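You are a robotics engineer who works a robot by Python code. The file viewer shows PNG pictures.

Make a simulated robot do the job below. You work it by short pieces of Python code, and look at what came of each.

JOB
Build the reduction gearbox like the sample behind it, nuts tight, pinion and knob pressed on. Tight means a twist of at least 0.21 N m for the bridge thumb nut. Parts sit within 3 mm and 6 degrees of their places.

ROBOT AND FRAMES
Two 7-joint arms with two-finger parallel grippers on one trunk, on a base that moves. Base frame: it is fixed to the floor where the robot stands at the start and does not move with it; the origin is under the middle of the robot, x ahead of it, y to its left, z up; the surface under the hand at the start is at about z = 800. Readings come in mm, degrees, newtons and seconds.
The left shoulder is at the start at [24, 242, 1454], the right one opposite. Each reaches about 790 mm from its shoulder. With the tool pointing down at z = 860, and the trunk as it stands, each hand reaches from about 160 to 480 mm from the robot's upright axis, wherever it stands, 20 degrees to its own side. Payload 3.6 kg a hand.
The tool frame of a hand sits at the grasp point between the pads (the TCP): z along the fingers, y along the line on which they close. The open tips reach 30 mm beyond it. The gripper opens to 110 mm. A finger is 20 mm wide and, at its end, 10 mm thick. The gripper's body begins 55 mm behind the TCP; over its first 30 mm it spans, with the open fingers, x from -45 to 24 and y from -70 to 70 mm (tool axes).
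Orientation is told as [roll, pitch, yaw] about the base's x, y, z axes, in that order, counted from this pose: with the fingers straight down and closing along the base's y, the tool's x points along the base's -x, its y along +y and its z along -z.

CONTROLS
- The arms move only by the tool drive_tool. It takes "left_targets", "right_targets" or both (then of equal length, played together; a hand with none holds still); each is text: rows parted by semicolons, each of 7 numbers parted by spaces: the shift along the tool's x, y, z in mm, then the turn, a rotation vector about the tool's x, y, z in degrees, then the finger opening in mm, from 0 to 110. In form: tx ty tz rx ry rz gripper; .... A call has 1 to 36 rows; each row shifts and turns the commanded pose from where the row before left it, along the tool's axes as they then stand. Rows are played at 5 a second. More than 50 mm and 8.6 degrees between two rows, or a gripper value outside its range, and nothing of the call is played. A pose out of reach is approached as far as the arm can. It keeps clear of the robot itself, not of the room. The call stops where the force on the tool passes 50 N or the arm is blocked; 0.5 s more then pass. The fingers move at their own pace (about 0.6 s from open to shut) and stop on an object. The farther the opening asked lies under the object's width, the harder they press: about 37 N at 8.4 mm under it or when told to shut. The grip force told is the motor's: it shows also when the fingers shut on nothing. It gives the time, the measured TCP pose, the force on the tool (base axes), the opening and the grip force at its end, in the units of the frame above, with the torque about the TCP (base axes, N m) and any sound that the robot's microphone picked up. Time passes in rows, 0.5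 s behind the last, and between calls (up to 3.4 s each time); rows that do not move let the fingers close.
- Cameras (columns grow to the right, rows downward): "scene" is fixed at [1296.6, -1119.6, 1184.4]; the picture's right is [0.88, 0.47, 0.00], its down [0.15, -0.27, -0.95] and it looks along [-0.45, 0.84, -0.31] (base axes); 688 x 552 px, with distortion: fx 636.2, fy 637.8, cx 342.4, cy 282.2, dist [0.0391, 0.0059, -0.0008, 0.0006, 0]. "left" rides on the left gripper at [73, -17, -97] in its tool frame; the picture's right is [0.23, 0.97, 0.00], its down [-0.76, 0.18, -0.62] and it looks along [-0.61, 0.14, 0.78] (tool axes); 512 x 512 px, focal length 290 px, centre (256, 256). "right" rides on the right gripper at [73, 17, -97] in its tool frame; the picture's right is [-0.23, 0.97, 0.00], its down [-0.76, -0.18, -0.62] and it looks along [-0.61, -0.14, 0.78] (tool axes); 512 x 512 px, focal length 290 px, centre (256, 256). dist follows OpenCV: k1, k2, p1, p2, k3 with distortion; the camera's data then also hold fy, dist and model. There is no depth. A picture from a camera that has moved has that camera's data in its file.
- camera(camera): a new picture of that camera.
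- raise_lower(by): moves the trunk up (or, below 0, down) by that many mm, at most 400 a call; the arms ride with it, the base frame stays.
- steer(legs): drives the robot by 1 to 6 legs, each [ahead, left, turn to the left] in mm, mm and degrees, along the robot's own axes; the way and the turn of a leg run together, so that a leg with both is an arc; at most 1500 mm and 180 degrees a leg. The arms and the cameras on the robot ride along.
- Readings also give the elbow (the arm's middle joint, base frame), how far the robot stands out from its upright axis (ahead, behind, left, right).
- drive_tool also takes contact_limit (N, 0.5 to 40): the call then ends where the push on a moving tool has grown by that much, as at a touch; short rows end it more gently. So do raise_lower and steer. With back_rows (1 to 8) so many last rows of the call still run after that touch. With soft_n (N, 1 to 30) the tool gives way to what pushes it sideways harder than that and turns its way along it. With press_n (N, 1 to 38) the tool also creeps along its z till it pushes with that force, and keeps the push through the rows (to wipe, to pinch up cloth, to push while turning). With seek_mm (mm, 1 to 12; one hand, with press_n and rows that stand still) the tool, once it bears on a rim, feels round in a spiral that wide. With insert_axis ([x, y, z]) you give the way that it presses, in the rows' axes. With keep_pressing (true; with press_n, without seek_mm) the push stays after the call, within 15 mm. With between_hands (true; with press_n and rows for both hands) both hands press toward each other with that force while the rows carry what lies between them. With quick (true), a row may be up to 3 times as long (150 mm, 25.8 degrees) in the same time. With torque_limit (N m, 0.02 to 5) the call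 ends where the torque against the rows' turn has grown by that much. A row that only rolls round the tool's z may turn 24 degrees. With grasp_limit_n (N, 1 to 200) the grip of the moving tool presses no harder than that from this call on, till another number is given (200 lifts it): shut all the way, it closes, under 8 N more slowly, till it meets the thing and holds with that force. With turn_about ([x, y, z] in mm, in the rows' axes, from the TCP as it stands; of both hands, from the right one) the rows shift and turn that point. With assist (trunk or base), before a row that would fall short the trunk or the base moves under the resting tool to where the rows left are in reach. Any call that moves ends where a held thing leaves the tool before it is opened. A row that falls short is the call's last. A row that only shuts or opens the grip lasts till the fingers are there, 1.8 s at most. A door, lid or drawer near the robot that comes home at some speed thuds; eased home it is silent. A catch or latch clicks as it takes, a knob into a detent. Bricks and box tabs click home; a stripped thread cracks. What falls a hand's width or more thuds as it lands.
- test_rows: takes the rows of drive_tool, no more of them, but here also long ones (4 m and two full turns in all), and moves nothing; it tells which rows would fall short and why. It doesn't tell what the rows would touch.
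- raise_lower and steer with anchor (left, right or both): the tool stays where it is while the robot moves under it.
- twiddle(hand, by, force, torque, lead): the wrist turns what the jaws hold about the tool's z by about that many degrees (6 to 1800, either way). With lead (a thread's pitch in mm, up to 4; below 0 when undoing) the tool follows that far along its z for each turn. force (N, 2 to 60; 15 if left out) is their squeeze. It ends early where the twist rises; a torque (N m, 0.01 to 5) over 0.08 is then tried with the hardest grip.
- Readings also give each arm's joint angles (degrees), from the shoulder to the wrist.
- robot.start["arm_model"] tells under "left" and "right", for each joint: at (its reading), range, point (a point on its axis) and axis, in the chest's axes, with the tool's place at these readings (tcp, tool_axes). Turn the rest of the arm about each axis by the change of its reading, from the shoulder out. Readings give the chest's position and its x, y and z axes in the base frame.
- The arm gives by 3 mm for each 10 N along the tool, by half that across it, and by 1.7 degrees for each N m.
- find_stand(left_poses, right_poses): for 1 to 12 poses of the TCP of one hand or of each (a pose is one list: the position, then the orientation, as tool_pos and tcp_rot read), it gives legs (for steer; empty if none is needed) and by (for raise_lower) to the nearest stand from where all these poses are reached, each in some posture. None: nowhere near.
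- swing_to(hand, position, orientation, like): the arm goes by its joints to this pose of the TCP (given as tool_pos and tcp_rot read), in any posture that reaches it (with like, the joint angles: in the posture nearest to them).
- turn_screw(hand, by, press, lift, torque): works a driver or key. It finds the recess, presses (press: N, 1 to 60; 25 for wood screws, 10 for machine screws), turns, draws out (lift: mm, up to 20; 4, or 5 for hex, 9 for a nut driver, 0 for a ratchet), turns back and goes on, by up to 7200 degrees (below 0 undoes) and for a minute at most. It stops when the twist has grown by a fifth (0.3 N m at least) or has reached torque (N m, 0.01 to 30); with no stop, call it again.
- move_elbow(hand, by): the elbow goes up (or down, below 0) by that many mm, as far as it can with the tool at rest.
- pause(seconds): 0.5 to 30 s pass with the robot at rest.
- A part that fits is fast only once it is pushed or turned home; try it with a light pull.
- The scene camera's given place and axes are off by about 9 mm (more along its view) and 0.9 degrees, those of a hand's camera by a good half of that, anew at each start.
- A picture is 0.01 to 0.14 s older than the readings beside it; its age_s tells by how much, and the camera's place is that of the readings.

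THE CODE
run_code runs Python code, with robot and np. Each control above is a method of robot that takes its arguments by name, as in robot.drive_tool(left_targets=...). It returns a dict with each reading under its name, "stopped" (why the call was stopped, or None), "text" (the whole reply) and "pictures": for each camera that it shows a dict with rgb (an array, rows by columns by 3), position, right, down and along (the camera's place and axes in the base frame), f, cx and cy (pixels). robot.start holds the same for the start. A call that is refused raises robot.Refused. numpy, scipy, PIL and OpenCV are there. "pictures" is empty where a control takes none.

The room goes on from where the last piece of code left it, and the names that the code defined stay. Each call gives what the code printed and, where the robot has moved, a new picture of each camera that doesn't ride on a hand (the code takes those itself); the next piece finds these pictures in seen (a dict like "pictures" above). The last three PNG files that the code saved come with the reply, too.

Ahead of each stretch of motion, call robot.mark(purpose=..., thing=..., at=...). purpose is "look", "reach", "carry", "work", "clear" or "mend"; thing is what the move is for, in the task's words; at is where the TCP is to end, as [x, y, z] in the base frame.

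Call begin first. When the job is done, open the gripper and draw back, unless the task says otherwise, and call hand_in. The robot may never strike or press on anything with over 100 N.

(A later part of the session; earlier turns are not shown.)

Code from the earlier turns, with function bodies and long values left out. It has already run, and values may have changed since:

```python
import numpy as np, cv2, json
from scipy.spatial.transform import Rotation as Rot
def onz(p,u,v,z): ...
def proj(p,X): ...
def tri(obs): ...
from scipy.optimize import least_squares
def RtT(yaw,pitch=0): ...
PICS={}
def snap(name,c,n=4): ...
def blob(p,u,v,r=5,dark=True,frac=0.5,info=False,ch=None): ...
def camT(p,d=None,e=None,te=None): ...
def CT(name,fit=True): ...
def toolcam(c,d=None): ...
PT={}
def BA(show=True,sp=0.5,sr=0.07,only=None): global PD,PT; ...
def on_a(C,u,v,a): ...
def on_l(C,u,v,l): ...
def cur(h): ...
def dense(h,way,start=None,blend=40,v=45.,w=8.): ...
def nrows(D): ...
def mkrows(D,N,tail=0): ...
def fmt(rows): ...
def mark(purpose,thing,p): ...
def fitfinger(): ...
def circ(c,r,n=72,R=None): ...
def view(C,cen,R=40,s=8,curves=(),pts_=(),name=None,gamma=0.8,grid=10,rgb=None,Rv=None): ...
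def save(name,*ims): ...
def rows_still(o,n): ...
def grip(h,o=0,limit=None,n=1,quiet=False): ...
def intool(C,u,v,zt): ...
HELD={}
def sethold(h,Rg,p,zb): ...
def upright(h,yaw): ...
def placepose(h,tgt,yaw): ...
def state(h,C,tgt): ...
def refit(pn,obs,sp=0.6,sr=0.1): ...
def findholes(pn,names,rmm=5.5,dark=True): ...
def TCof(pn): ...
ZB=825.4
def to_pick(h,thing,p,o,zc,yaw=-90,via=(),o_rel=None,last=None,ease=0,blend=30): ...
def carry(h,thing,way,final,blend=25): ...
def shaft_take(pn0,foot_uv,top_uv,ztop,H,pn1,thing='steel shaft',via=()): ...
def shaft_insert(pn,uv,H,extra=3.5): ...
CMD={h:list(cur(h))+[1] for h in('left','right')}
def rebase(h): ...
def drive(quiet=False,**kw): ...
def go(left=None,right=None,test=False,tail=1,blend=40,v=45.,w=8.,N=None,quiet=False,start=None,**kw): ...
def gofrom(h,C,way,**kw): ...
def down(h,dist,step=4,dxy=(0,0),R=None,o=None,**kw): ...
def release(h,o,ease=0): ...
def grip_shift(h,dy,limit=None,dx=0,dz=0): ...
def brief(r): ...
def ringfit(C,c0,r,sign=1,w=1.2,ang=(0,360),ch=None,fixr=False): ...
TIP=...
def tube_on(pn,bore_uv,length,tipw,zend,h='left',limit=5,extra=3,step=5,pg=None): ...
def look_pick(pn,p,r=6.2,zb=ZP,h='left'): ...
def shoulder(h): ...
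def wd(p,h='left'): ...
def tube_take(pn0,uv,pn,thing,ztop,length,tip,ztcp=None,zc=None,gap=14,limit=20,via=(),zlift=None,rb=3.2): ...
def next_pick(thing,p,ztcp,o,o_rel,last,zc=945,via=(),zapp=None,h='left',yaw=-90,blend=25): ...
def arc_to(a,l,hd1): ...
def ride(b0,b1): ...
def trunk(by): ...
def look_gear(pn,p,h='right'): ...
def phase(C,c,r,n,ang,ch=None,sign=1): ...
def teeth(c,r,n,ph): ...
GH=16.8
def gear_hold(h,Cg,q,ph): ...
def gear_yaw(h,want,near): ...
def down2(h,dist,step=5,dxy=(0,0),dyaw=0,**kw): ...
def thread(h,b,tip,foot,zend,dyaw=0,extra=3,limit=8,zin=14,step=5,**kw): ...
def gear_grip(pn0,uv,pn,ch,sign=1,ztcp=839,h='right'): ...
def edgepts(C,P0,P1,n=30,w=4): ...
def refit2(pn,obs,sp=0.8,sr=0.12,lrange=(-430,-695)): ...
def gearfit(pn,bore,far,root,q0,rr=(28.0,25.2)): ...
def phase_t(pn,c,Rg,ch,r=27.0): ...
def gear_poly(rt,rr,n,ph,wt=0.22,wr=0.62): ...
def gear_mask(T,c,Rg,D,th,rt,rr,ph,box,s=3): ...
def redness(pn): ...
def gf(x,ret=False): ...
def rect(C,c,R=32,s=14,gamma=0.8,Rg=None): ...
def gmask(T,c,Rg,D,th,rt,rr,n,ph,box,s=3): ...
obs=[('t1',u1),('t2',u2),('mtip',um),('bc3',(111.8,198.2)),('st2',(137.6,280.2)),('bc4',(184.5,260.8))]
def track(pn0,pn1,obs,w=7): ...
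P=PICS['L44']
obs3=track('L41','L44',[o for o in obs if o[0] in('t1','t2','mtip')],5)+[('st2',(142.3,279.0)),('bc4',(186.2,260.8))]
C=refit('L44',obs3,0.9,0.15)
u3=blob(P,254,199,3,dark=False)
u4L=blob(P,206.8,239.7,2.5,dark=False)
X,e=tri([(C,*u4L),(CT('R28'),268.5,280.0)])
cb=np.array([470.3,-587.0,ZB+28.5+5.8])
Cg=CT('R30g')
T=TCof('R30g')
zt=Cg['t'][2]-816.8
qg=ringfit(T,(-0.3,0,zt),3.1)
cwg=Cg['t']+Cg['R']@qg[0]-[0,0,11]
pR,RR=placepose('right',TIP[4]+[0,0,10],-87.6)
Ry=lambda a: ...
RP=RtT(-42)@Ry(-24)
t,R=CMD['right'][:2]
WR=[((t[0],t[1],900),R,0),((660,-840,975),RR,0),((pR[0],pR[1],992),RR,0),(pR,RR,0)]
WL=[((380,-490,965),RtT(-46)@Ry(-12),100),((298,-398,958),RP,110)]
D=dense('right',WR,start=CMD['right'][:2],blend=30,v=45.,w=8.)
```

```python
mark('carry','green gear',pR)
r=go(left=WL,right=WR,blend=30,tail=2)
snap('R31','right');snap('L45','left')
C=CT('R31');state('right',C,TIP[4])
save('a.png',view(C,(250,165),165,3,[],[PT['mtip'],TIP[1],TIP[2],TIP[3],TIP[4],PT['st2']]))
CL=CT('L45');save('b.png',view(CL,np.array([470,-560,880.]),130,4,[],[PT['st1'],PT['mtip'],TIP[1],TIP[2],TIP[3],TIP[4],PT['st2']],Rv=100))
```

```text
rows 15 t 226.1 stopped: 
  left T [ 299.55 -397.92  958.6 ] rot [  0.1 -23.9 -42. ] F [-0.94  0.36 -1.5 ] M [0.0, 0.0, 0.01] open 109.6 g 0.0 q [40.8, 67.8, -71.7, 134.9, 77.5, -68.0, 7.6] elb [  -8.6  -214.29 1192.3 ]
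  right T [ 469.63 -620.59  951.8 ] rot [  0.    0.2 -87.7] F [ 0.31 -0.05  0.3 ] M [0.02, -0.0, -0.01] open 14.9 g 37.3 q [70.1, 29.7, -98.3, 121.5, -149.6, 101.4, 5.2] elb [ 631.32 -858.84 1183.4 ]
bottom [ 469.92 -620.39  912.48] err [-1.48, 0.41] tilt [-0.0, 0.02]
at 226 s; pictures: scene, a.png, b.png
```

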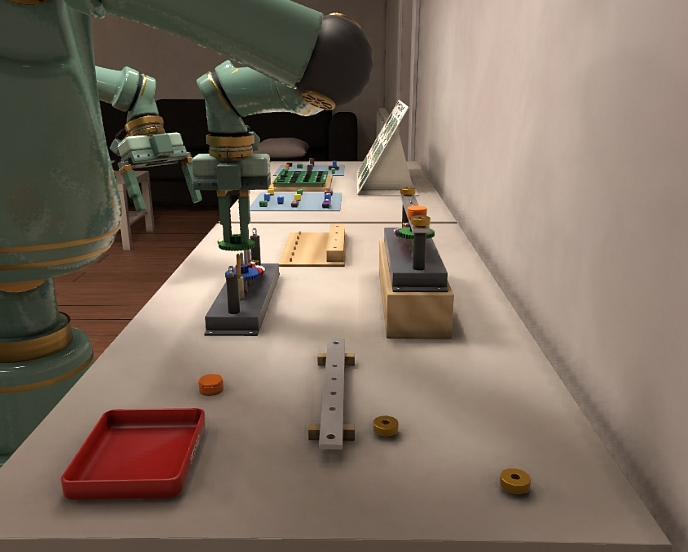

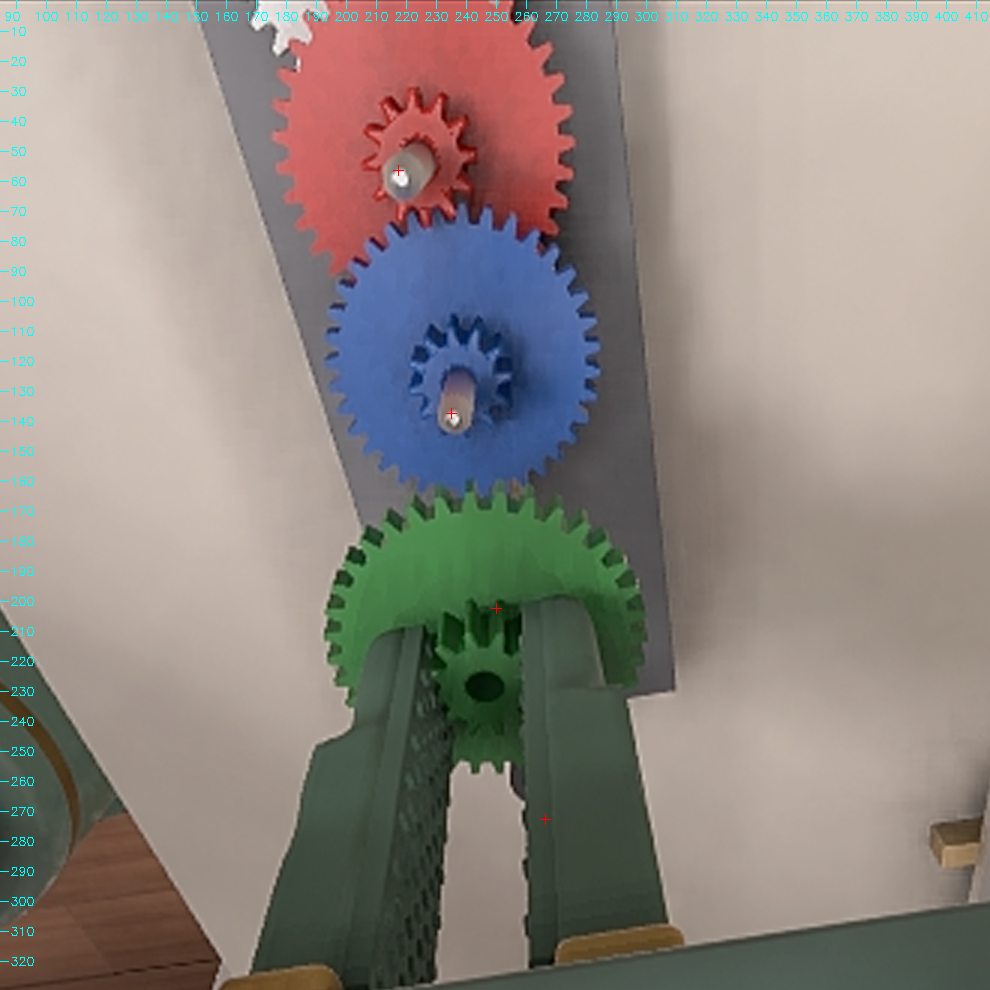

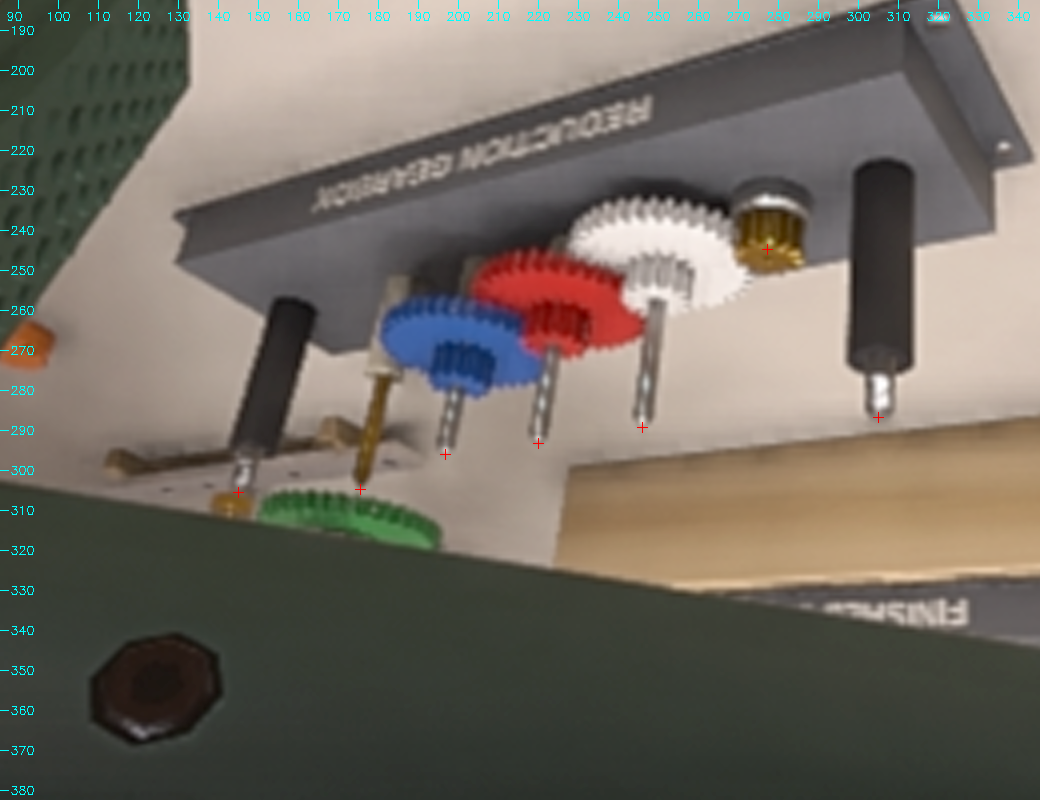

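```python
P=PICS['R31'];u2=blob(P,218.3,59,4.5,dark=False);u3=blob(P,235.7,139.2,3.5,dark=False);print(u2,u3)
obsR=[('t2',u2),('t3',u3),('bc4',(309.4,229.8))]
C=refit2('R31',obsR);b=state('right',C,TIP[4])
T=TCof('R31');im=T['rgb'].astype(np.float32)
box=(185,152,308,264);x0,y0,x1,y1=box;sub=im[y0:y1,x0:x1];gr=(sub[...,1]-0.5*(sub[...,0]+sub[...,2]))/(sub.sum(2)+20)
YY,XX=np.mgrid[y0:y1,x0:x1]
M=np.clip((gr+0.01)/0.13,0,1)
fing=np.zeros(gr.shape,np.uint8);cv2.fillPoly(fing,[np.array([[200,232],[204,207],[228,205],[238,264],[185,264],[185,240]])-[x0,y0],np.array([[256,196],[285,196],[290,226],[308,226],[308,264],[256,264]])-[x0,y0]],1)
valid=(fing==0)
best=None
for ph0 in(1,4,7):
    f=lambda x:((gmask(T,np.array([x[0],x[1],x[2]]),np.eye(3),11,5.8,x[3],x[3]-3.2,36,x[4],box)-M)*valid).ravel()
    s=least_squares(f,[0.5,0,21.8,28.2,ph0],jac=lambda x,f=f:np.stack([(f(x+0.15*e)-f(x-0.15*e))/0.3 for e in np.eye(5)],1),max_nfev=15)
    if best is None or s.cost<best.cost: best=s
x=best.x;print(best.cost,x,ringfit(T,qg[0],3.1))
m=gmask(T,x[:3],np.eye(3),11,5.8,x[3],x[3]-3.2,36,x[4],box)
gg=lambda a:cv2.resize(np.repeat((np.clip(a,0,1)*255).astype(np.uint8)[...,None],3,2),None,fx=5,fy=5,interpolation=cv2.INTER_NEAREST)
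save('a.png',gg(M*valid),gg(0.5+(m-M)*valid))
cb=np.array([470.3,-587.0,ZB+28.5+5.8]);print(phase(C,cb,27,36,(110,250),[-1,0,1]),phase(C,cb,27,36,(-70,70),[-1,0,1]),phase(C,cb+[0,0,11],9.3,12,(-60,240),[0,0,1]))
```

```text
(217.98509101707245, 58.813166359771756) (235.755860890528, 138.8409466183153)
R31 pose corr [-0.09, 0.77, -0.46, 0.11, 0.12, -0.04] res px [0.2, -0.3, -0.0, 0.5, 0.6, -0.5] edges [25, 10]
bottom [ 469.74 -619.55  912.02] err [-1.66, 1.25] tilt [-0.13, 0.13]
12.780617 [ 0.75  0.04 22.28 28.34  8.69] (array([ 0.56, -0.  , 21.83]), 3.17, 0.08, 48)
(5.98, 9.2, 36) (8.72, 9.3, 36) (28.18, 10.6, 12)
at 226 s; pictures: a.png
```

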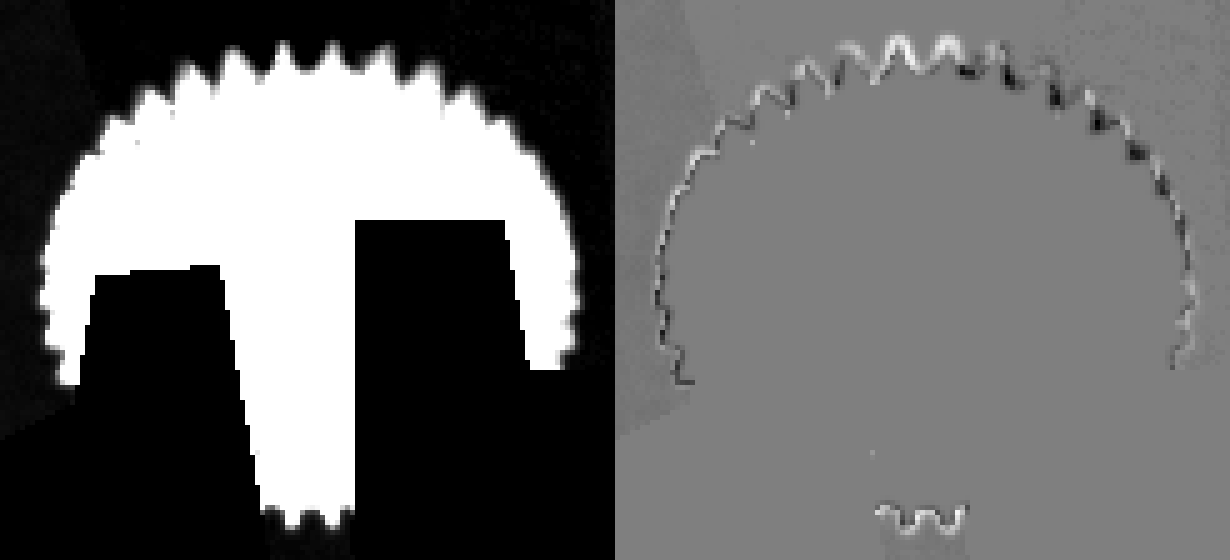

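```python
HELD['right']['b']=HELD['right']['b']+[0.3,0,0];b=state('right',C,TIP[4])
r=down2('right',b[2]-904.8,4,dxy=TIP[4][:2]-b[:2],dyaw=2.3)
snap('R32','right');snap('L46','left');obsR2=track('R31','R32',obsR,5);C=refit2('R32',obsR2);b=state('right',C,TIP[4])
CL=CT('L46');save('a.png',view(CL,TIP[4],35,12,[circ(b,28.3),circ(b+[0,0,5.8],28.3)],[TIP[4]],Rv=25))
```

```text
bottom [ 469.73 -619.25  912.02] err [-1.67, 1.55] tilt [-0.13, 0.13]
t 227.0 stopped: 
  left T [ 299.73 -398.01  958.6 ] rot [  0.1 -23.8 -42. ] F [-0.27  0.13  0.8 ] M [-0.01, 0.0, -0.02] open 109.6 g 0.0 q [40.8, 67.7, -71.7, 134.9, 77.6, -68.1, 7.7] elb [ -10.17 -215.18 1191.9 ]
  right T [ 472.   -622.79  944.6 ] rot [  0.    0.2 -85.2] F [-0.27 -0.09 -0.4 ] M [-0.0, 0.01, 0.01] open 14.9 g 37.2 q [69.8, 30.0, -99.2, 120.8, -149.7, 100.0, 3.0] elb [ 629.89 -860.81 1183.7 ]
R32 pose corr [-0.04, 0.84, -0.79, 0.11, 0.12, -0.08] res px [0.2, -0.2, -0.1, 0.3, 0.6, -0.4] edges [24, 13]
bottom [ 471.46 -620.99  904.56] err [0.06, -0.19] tilt [-0.15, 0.08]
at 227 s; pictures: scene, a.png
```

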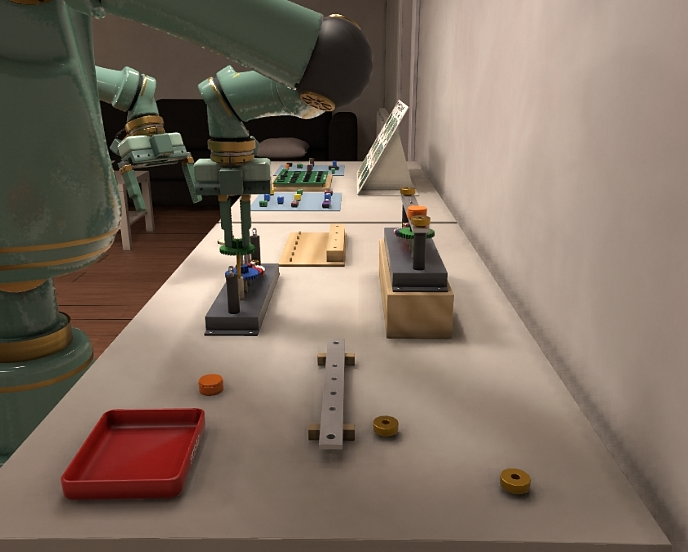

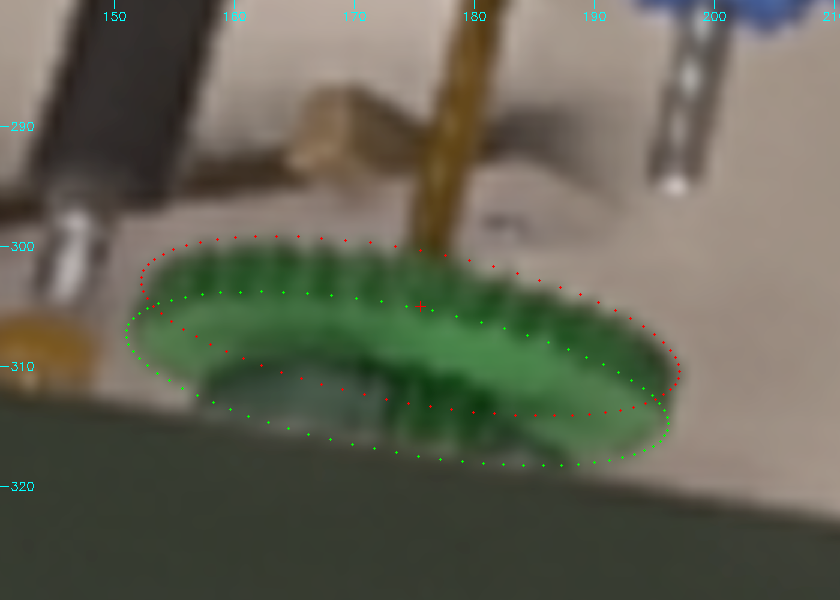

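```python
mark('carry','green gear',(470.6,-623.6,ZB+37.5+38.7))
r=thread('right',b,np.array([b[0],b[1],901.8]),(470.8,-622.9),ZB+37.5,limit=4.5,step=4,extra=2,zin=11)
snap('R33','right');snap('L47','left');C=CT('R33');state('right',C,PT['h4'])
save('a.png',view(C,(245,180),110,4))
CL=CT('L47');save('b.png',view(CL,np.array([470,-560,880.]),110,5,Rv=70))
```

```text
t 230.0 stopped: 
  left T [ 299.77 -398.15  958.7 ] rot [  0.1 -23.8 -42. ] F [-0.09 -0.18 -0.7 ] M [-0.03, 0.04, 0.01] open 109.6 g 0.0 q [40.8, 67.7, -71.7, 134.9, 77.6, -68.1, 7.7] elb [  -8.38 -214.51 1191.7 ]
  right T [ 471.06 -623.99  901.1 ] rot [  0.    0.3 -85.2] F [ 1.48 -0.18  1.3 ] M [0.03, -0.0, -0.03] open 14.9 g 36.9 q [65.1, 29.5, -101.5, 116.1, -152.9, 95.0, 3.2] elb [ 619.86 -865.17 1160.7 ]
bottom [ 471.17 -623.53  862.97] err [0.53, -0.48] tilt [0.03, 0.11]
at 230 s; pictures: scene, a.png, b.png
```

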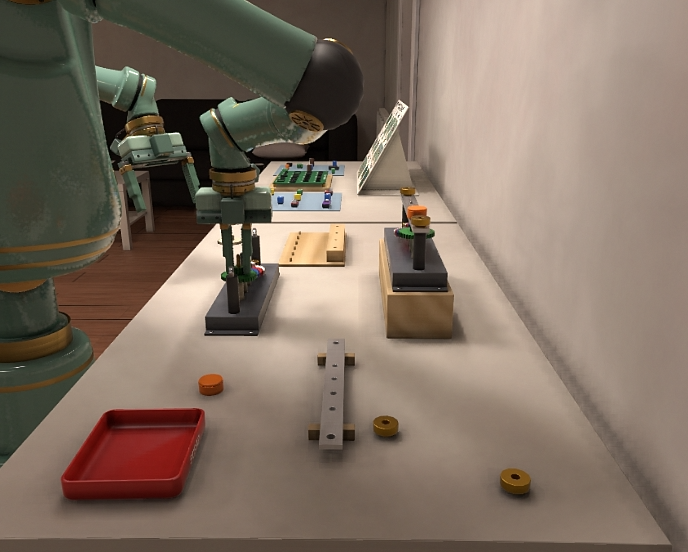

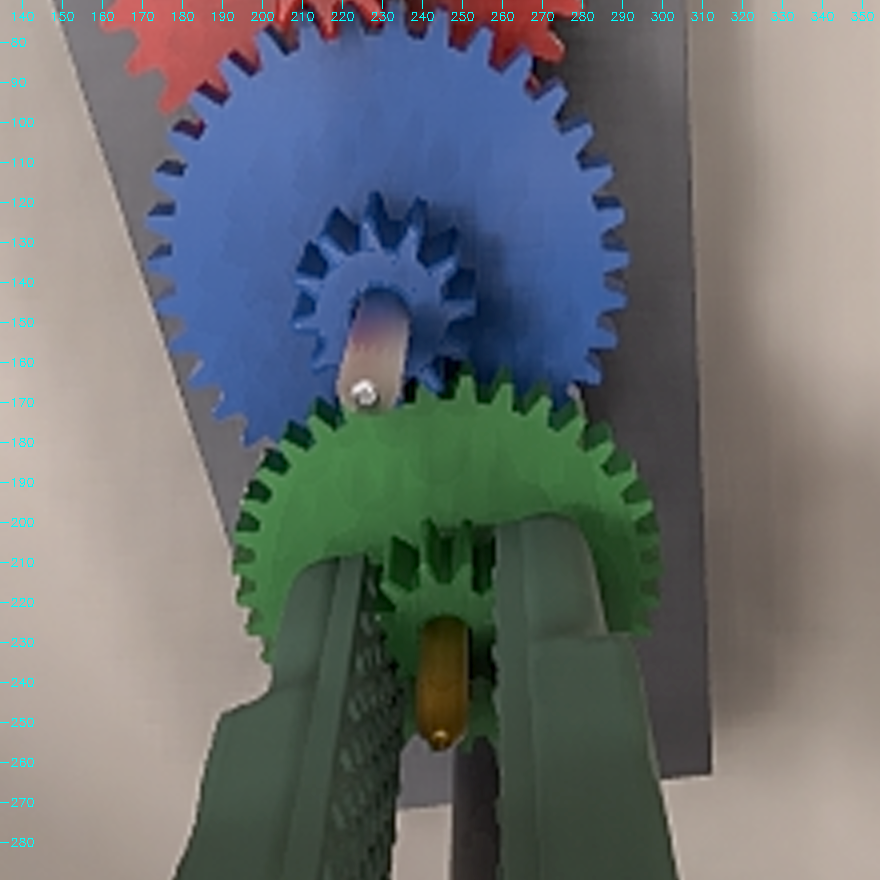

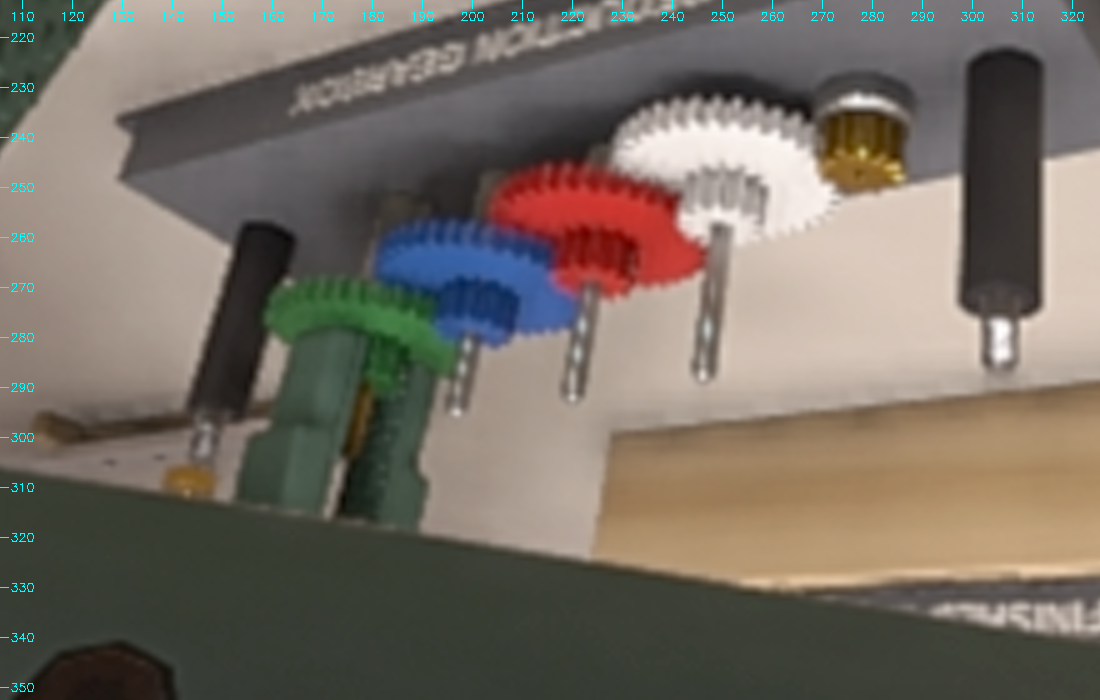

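```python
t,R=CMD['right'][:2];mark('clear','green gear',(t[0],t[1],948))
release('right',34,ease=0.6)
t,R=CMD['right'][:2]
r=go(right=[((t[0],t[1],925),R,40),((t[0]+2,t[1]-2,948),-89.6,50)],blend=15)
snap('R34','right');snap('L48','left');C=CT('R34')
save('a.png',view(C,(250,165),165,3,[],[TIP[2],TIP[3],TIP[4],PT['st2']]))
CL=CT('L48');save('b.png',view(CL,np.array([470,-560,880.]),110,5,Rv=70))
```

```text
rows 4 t 231.9 stopped: 
  left T [ 299.73 -398.01  958.6 ] rot [  0.1 -23.8 -42. ] F [ 0.31 -0.05 -0.1 ] M [-0.03, 0.01, 0.04] open 109.6 g 0.0 q [40.8, 67.7, -71.7, 134.9, 77.6, -68.1, 7.7] elb [  -7.58 -216.48 1192.3 ]
  right T [ 475.43 -627.31  948.4 ] rot [  0.    0.2 -89.7] F [-0.04 -0.09 -0.5 ] M [-0.04, -0.02, 0.0] open 50.7 g 0.0 q [69.7, 31.2, -98.4, 121.9, -149.9, 100.9, 6.4] elb [ 629.74 -868.01 1182.1 ]
at 232 s; pictures: scene, a.png, b.png
```

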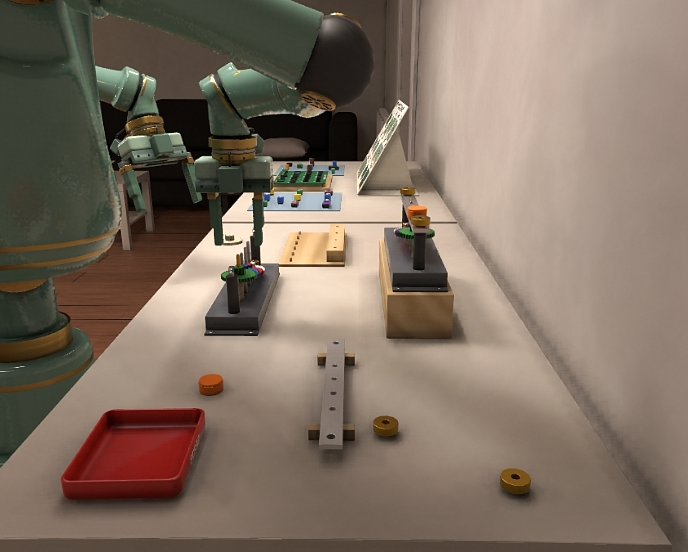

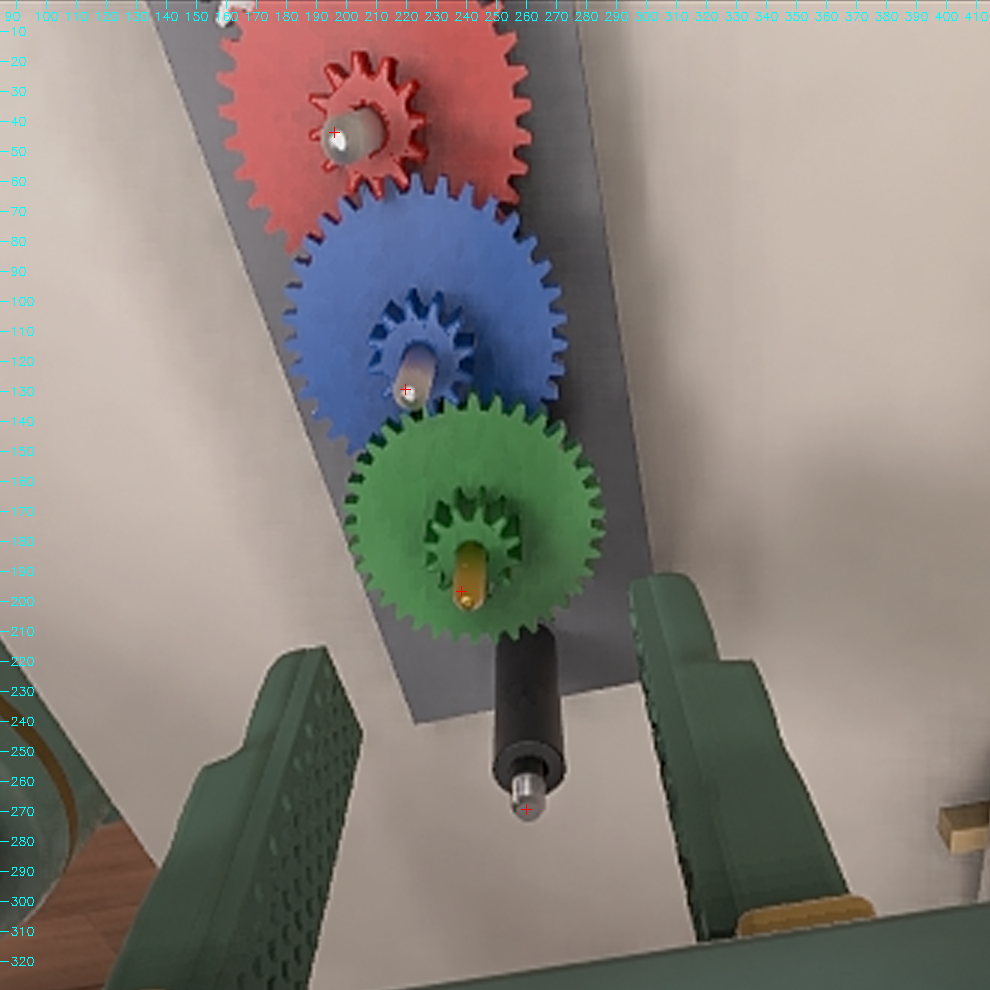

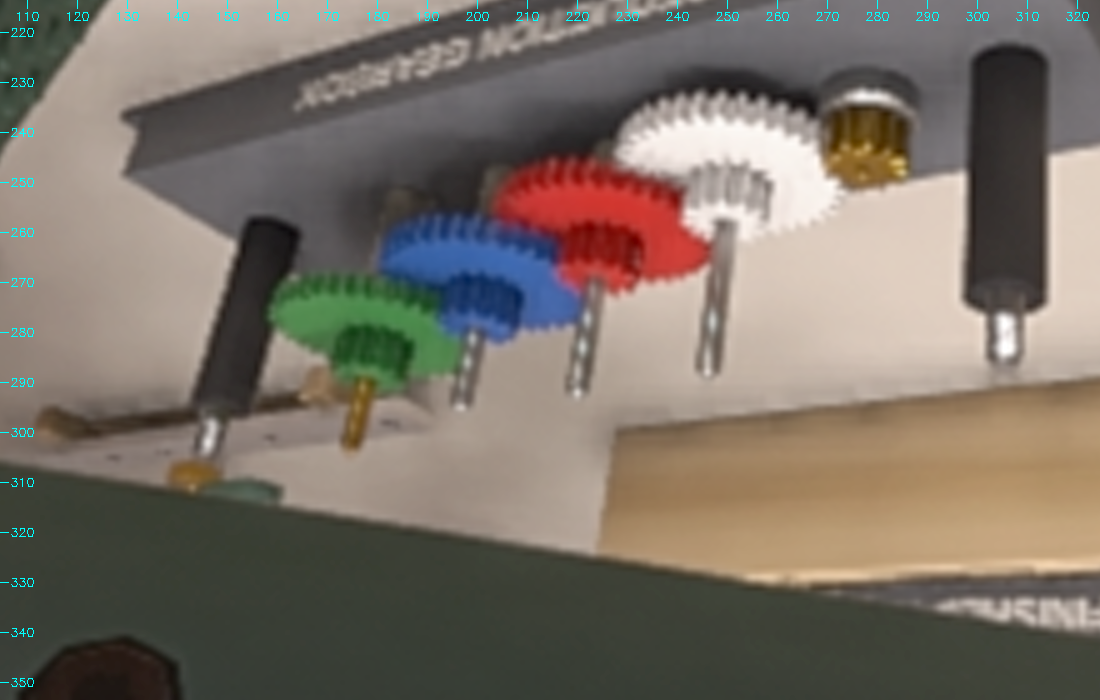

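```python
P=PICS['R34'];u2=blob(P,197.2,46.7,4.5,dark=False);u3=blob(P,220.7,130.5,3.5,dark=False);u4=blob(P,240,200,2.5,dark=False);print(u2,u3,u4)
C=refit2('R34',[('t2',u2),('t3',u3),('bc3',(222.8,240.5))])
for u,z in((u2,893.6),(u3,893.6),(u4,901.8)): print(onz(C,*u,z))
TIP[4]=onz(C,*u4,901.8)
save('a.png',view(C,PT['st2'],18,16,[circ(PT['st2']-[0,0,3],4),circ([PT['st2'][0],PT['st2'][1],885.4],10)],[PT['st2']]),view(C,TIP[4],14,16,[],[u4]))
bc=(PT['br1']+PT['br6'])/2;print(bc)
t,R=CMD['right'][:2]
WR=[((560,-780,950),-89.63,46),((bc[0],bc[1],900),-89.63,46),((bc[0],bc[1],839),-89.63,46)]
r=go(right=WR,test=True,blend=30)
mark('reach','bridge',(bc[0],bc[1],837));ACTIVE=['right']
r=go(right=WR,blend=30,tail=2)
snap('R35','right');C=CT('R35')
save('b.png',view(C,(250,165),165,3,[],[PT['br%d'%i] for i in range(2,7)]))
```

```text
(197.344696377661, 46.342902453967035) (220.78920806747993, 130.58442873274853) (239.56593714927052, 199.25659371492708)
R34 pose corr [-0.28, 0.98, -0.04, -0.13, 0.12, -0.01] res px [0.0, -0.4, 0.1, 0.2, 0.6, 0.3] edges [38, 13]
[ 470.73 -551.09  893.6 ]
[ 470.35 -586.43  893.6 ]
[ 471.19 -621.68  901.8 ]
[ 631.07 -895.44  818.64]
11 every row is in reach
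rows 11 t 234.6 stopped: 
  right T [ 628.51 -893.36  837.4 ] rot [ -0.1   0.3 -89.5] F [-0.09  0.27 -0.1 ] M [0.0, 0.0, 0.0] open 46.0 g 0.1 q [55.8, 75.0, -102.6, 108.8, -136.4, 56.6, -24.4] elb [  572.94 -1094.43  1228.2 ]
at 235 s; pictures: scene, a.png, b.png
```

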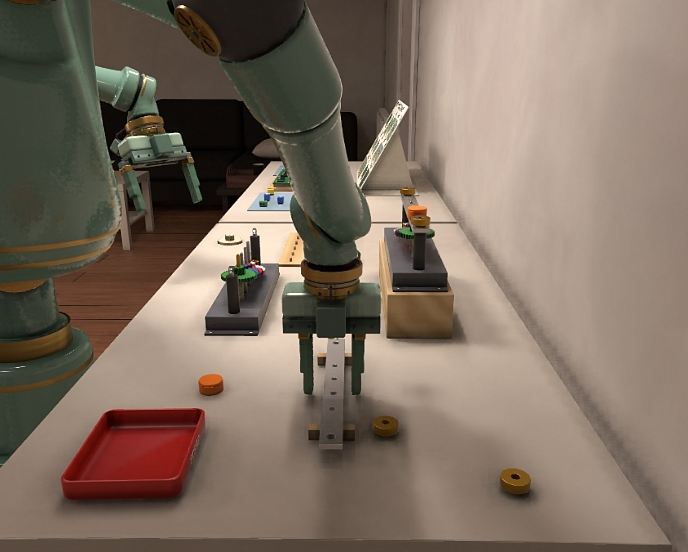

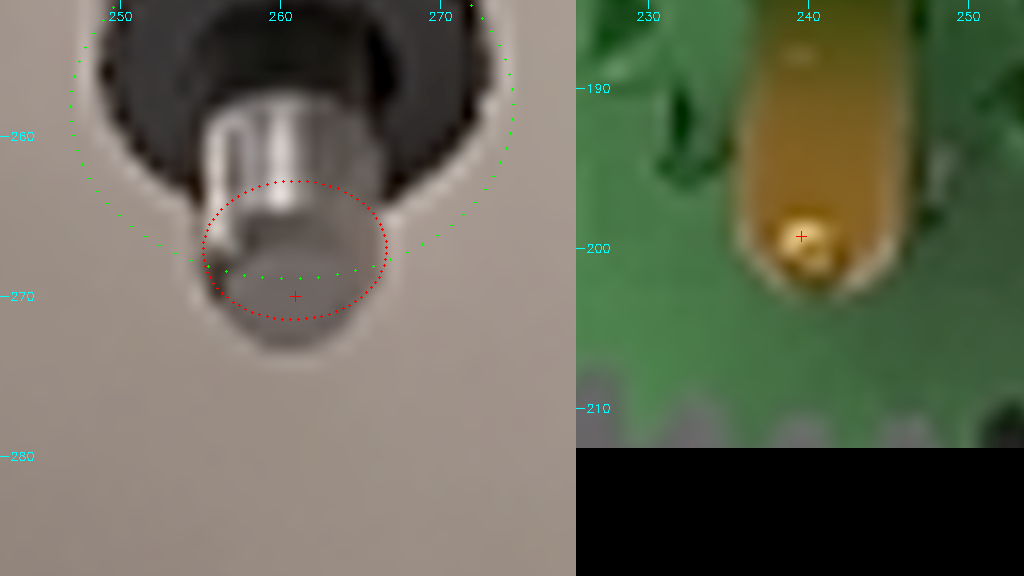

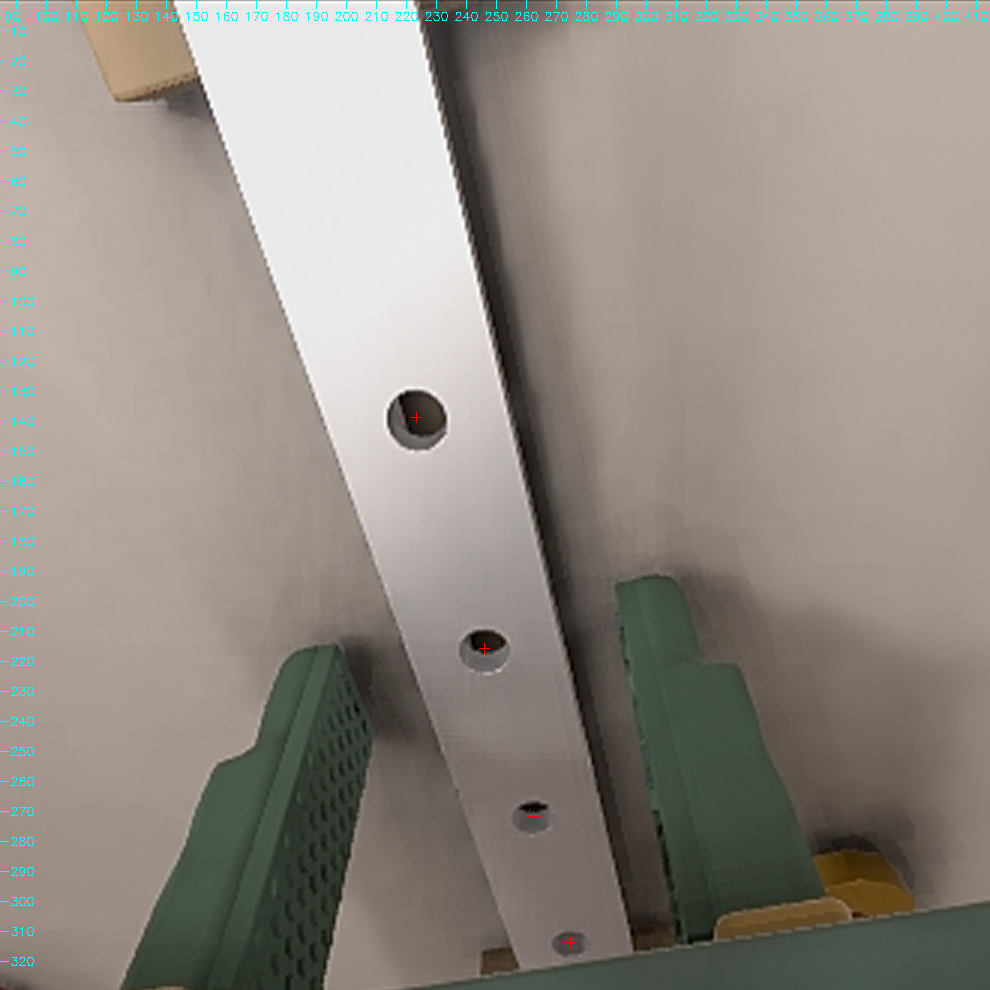

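```python
T=TCof('R35');C=CT('R35');H=[]
for i in(2,3,4,5):
    q=C['R'].T@(PT['br%d'%i]-C['t']);q=ringfit(T,q,3.8,sign=0,w=0.9);print(i,q);H.append(q[0])
H=np.array(H);k=np.polyfit(H[:,0],H[:,1],1);print(k,np.degrees(k[0]),np.diff(H[:,0]))
xc=H[:3,0].mean()-10.5;print('centre x',xc,'y',np.polyval(k,xc))
save('a.png',np.hstack([view(T,h_,14,12,[circ(h_,3.8)]) for h_ in H]))
r=drive(right_targets=fmt([[xc,np.polyval(k,xc),0,0,0,np.degrees(k[0]),46],[0]*6+[34],[0]*7,[0]*7]))
snap('R36g','right');save('b.png',view(TCof('R36g'),(250,165),165,3))
```

```text
2 (array([45.  ,  2.25, 18.99]), 3.93, 0.05, 48)
3 (array([ 8.97,  2.12, 18.88]), 3.88, 0.1, 48)
4 (array([-26.95,   1.97,  18.64]), 3.73, 0.14, 48)
5 (array([-62.76,   1.94,  18.37]), 3.72, 0.18, 48)
[0.  2.1] 0.17351808184646333 [-36.03 -35.93 -35.81]
centre x -1.4952937752781654 y 2.091582815199317
t 235.9 stopped: 
  right T [ 631.51 -894.53  838.1 ] rot [ -0.2   0.3 -89.9] F [-0.27 -0.09  1.1 ] M [0.03, 0.05, 0.02] open 23.4 g 37.0 q [55.8, 75.1, -102.4, 108.4, -135.7, 56.5, -24.7] elb [  572.94 -1094.43  1228.2 ]
at 236 s; pictures: scene, a.png, b.png
```

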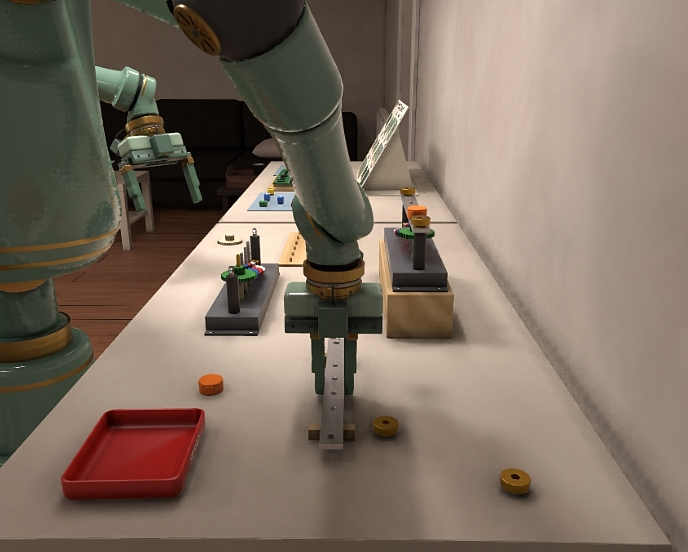

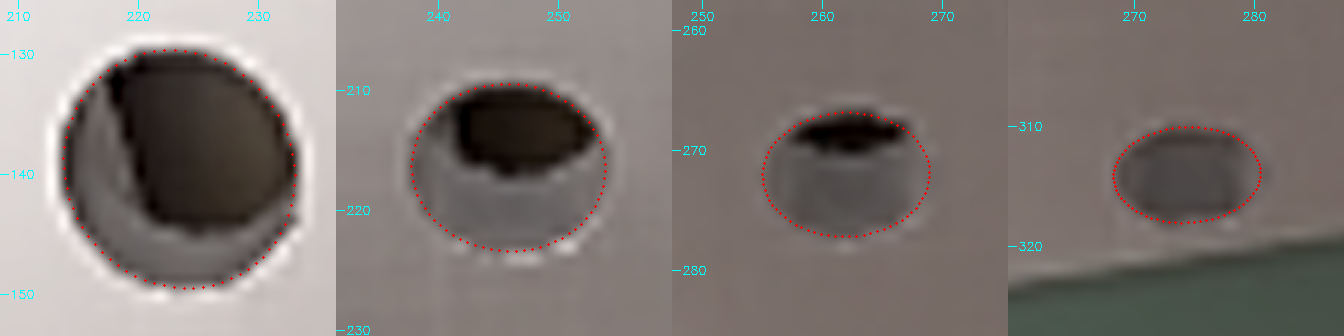

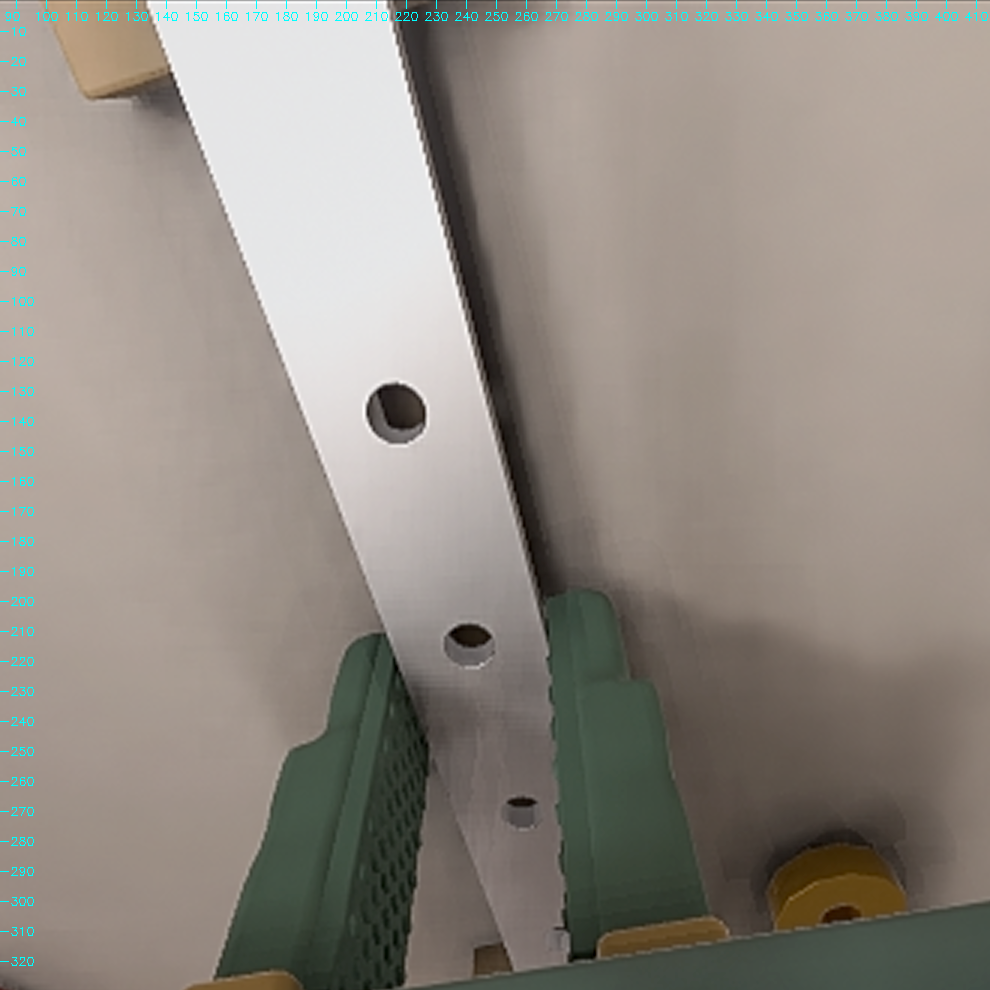

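```python
BX=np.array([117.5,46.5,10.5,-25.5,-61.5,-117.5])
def bridge_fit(pn,c0,Rb0,ids=(1,2,3),fixpitch=False):
    T=TCof(pn);O=[]
    for i in ids:
        q=c0+Rb0@np.array([BX[i],0,0]);q=ringfit(T,q,3.8,sign=0,w=0.9);O.append(proj(T,q[0]));print(i,q)
    def mk(x): return c0+x[:3],Rb0@Rot.from_rotvec(np.radians([0,x[3],x[4]])).as_matrix()
    def f(x):
        c,Rb=mk(x);return np.concatenate([(proj(T,c+Rb@np.array([BX[i],0,0]))-o)/0.15 for i,o in zip(ids,O)]+[[x[2]/0.5,x[3]/(0.05 if fixpitch else 1.)]])
    s=least_squares(f,np.zeros(5));print('fit',s.x,'res',s.fun);return mk(s.x)
Cg=CT('R36g');print(Cg['t'])
Rb0=Cg['R'].T@RtT(-89.75);c0=Cg['R'].T@(np.array([Cg['t'][0],Cg['t'][1],818.6])-Cg['t']);print(c0,Rb0)
cB,RB=bridge_fit('R36g',c0,Rb0,fixpitch=True);print(cB,RB)
sc=(PT['st1']+PT['st2'])/2;dv=PT['st1']-PT['st2'];yawS=np.degrees(np.arctan2(dv[1],dv[0]))-180;print(sc,yawS,np.linalg.norm(dv))
def bpose(zb,c=sc,yaw=yawS):
    R=RtT(yaw)@RB.T;return np.array([c[0],c[1],zb+6])-R@cB,R
pB,RBw=bpose(910);print(pB)
t,R=CMD['right'][:2]
WR=[((t[0],t[1],890),R,0),((570,-780,965),RBw,0),((pB[0],pB[1],975),RBw,0),(pB,RBw,0)]
r=go(right=WR,test=True,blend=30,v=40)
```

```text
[ 631.18 -895.21  838.06]
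[-0.07  0.08 19.46] [[ 1.  0. -0.]
 [-0.  1.  0.]
 [ 0. -0.  1.]]
1 (array([46.25, -0.25, 19.64]), 3.93, 0.05, 48)
2 (array([10.19, -0.05, 19.5 ]), 3.89, 0.12, 48)
3 (array([-25.86,   0.17,  19.36]), 3.74, 0.18, 48)
fit [-0.13 -0.03 -0.16 -0.   -0.12] res [-0.03  0.09  0.1  -0.08 -0.08 -0.07 -0.33 -0.03]
[-0.21  0.05 19.29] [[ 1.    0.01 -0.  ]
 [-0.01  1.    0.  ]
 [ 0.   -0.    1.  ]]
[ 470.76 -561.87  898.06] -89.87762552897529 234.87200903217274
[ 470.8  -561.73  935.29]
14 every row is in reach
at 236 s; pictures: scene
```

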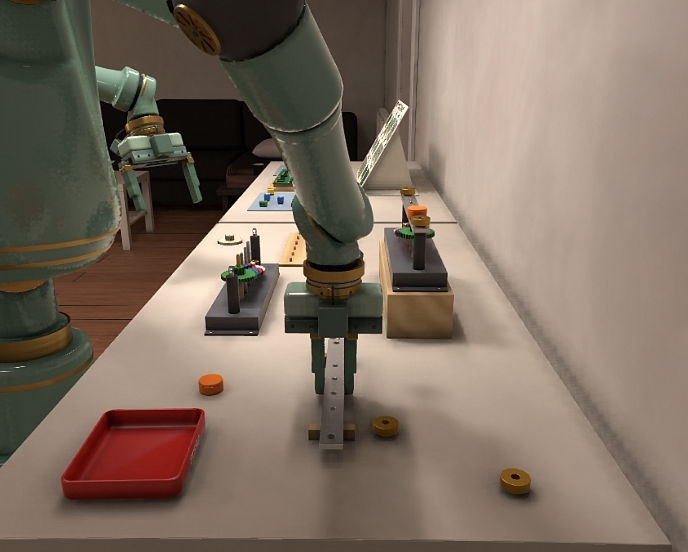

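```python
mark('carry','bridge',pB)
r=go(right=WR,blend=30,v=40,tail=2)
snap('R37','right');snap('L49','left');snap('S7','scene')
def bworld(C,c=None,Rb=None,dz=0):
    c=cB if c is None else c;Rb=RB if Rb is None else Rb
    return np.array([C['t']+C['R']@(c+Rb@np.array([x,0,dz])) for x in BX])
def boutline(C,dz=0,L=130.5,W=13,c=None,Rb=None):
    c=cB if c is None else c;Rb=RB if Rb is None else Rb
    P=[(x,s*W,dz) for s in(-1,1) for x in np.linspace(-L,L,60)]+[(s*L,y,dz) for s in(-1,1) for y in np.linspace(-W,W,8)]
    return np.array([C['t']+C['R']@(c+Rb@np.array(p)) for p in P])
C=CT('R37');print(bworld(C,dz=6))
save('a.png',view(C,(250,165),165,3,[np.vstack([circ(h_,3.8,24) for h_ in bworld(C)])],[PT['mtip']]))
CL=CT('L49');save('b.png',view(CL,np.array([470,-550,890.]),115,6,[np.vstack([circ(h_,3.8,24) for h_ in bworld(C)]),boutline(C)],Rv=55))
```

```text
rows 14 t 239.2 stopped: 
  right T [ 471.38 -562.36  935.  ] rot [ -0.1   0.3 -89.9] F [-0.09 -1.07 -0.9 ] M [0.01, 0.02, 0.0] open 23.4 g 36.9 q [69.4, 20.3, -97.3, 108.1, -147.2, 99.2, 4.7] elb [ 613.1  -811.17 1176.2 ]
[[ 470.72 -445.48  909.58]
 [ 471.17 -516.48  909.53]
 [ 471.4  -552.47  909.5 ]
 [ 471.63 -588.47  909.48]
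 [ 471.86 -624.47  909.45]
 [ 472.22 -680.47  909.41]]
at 239 s; pictures: scene, a.png, b.png
```

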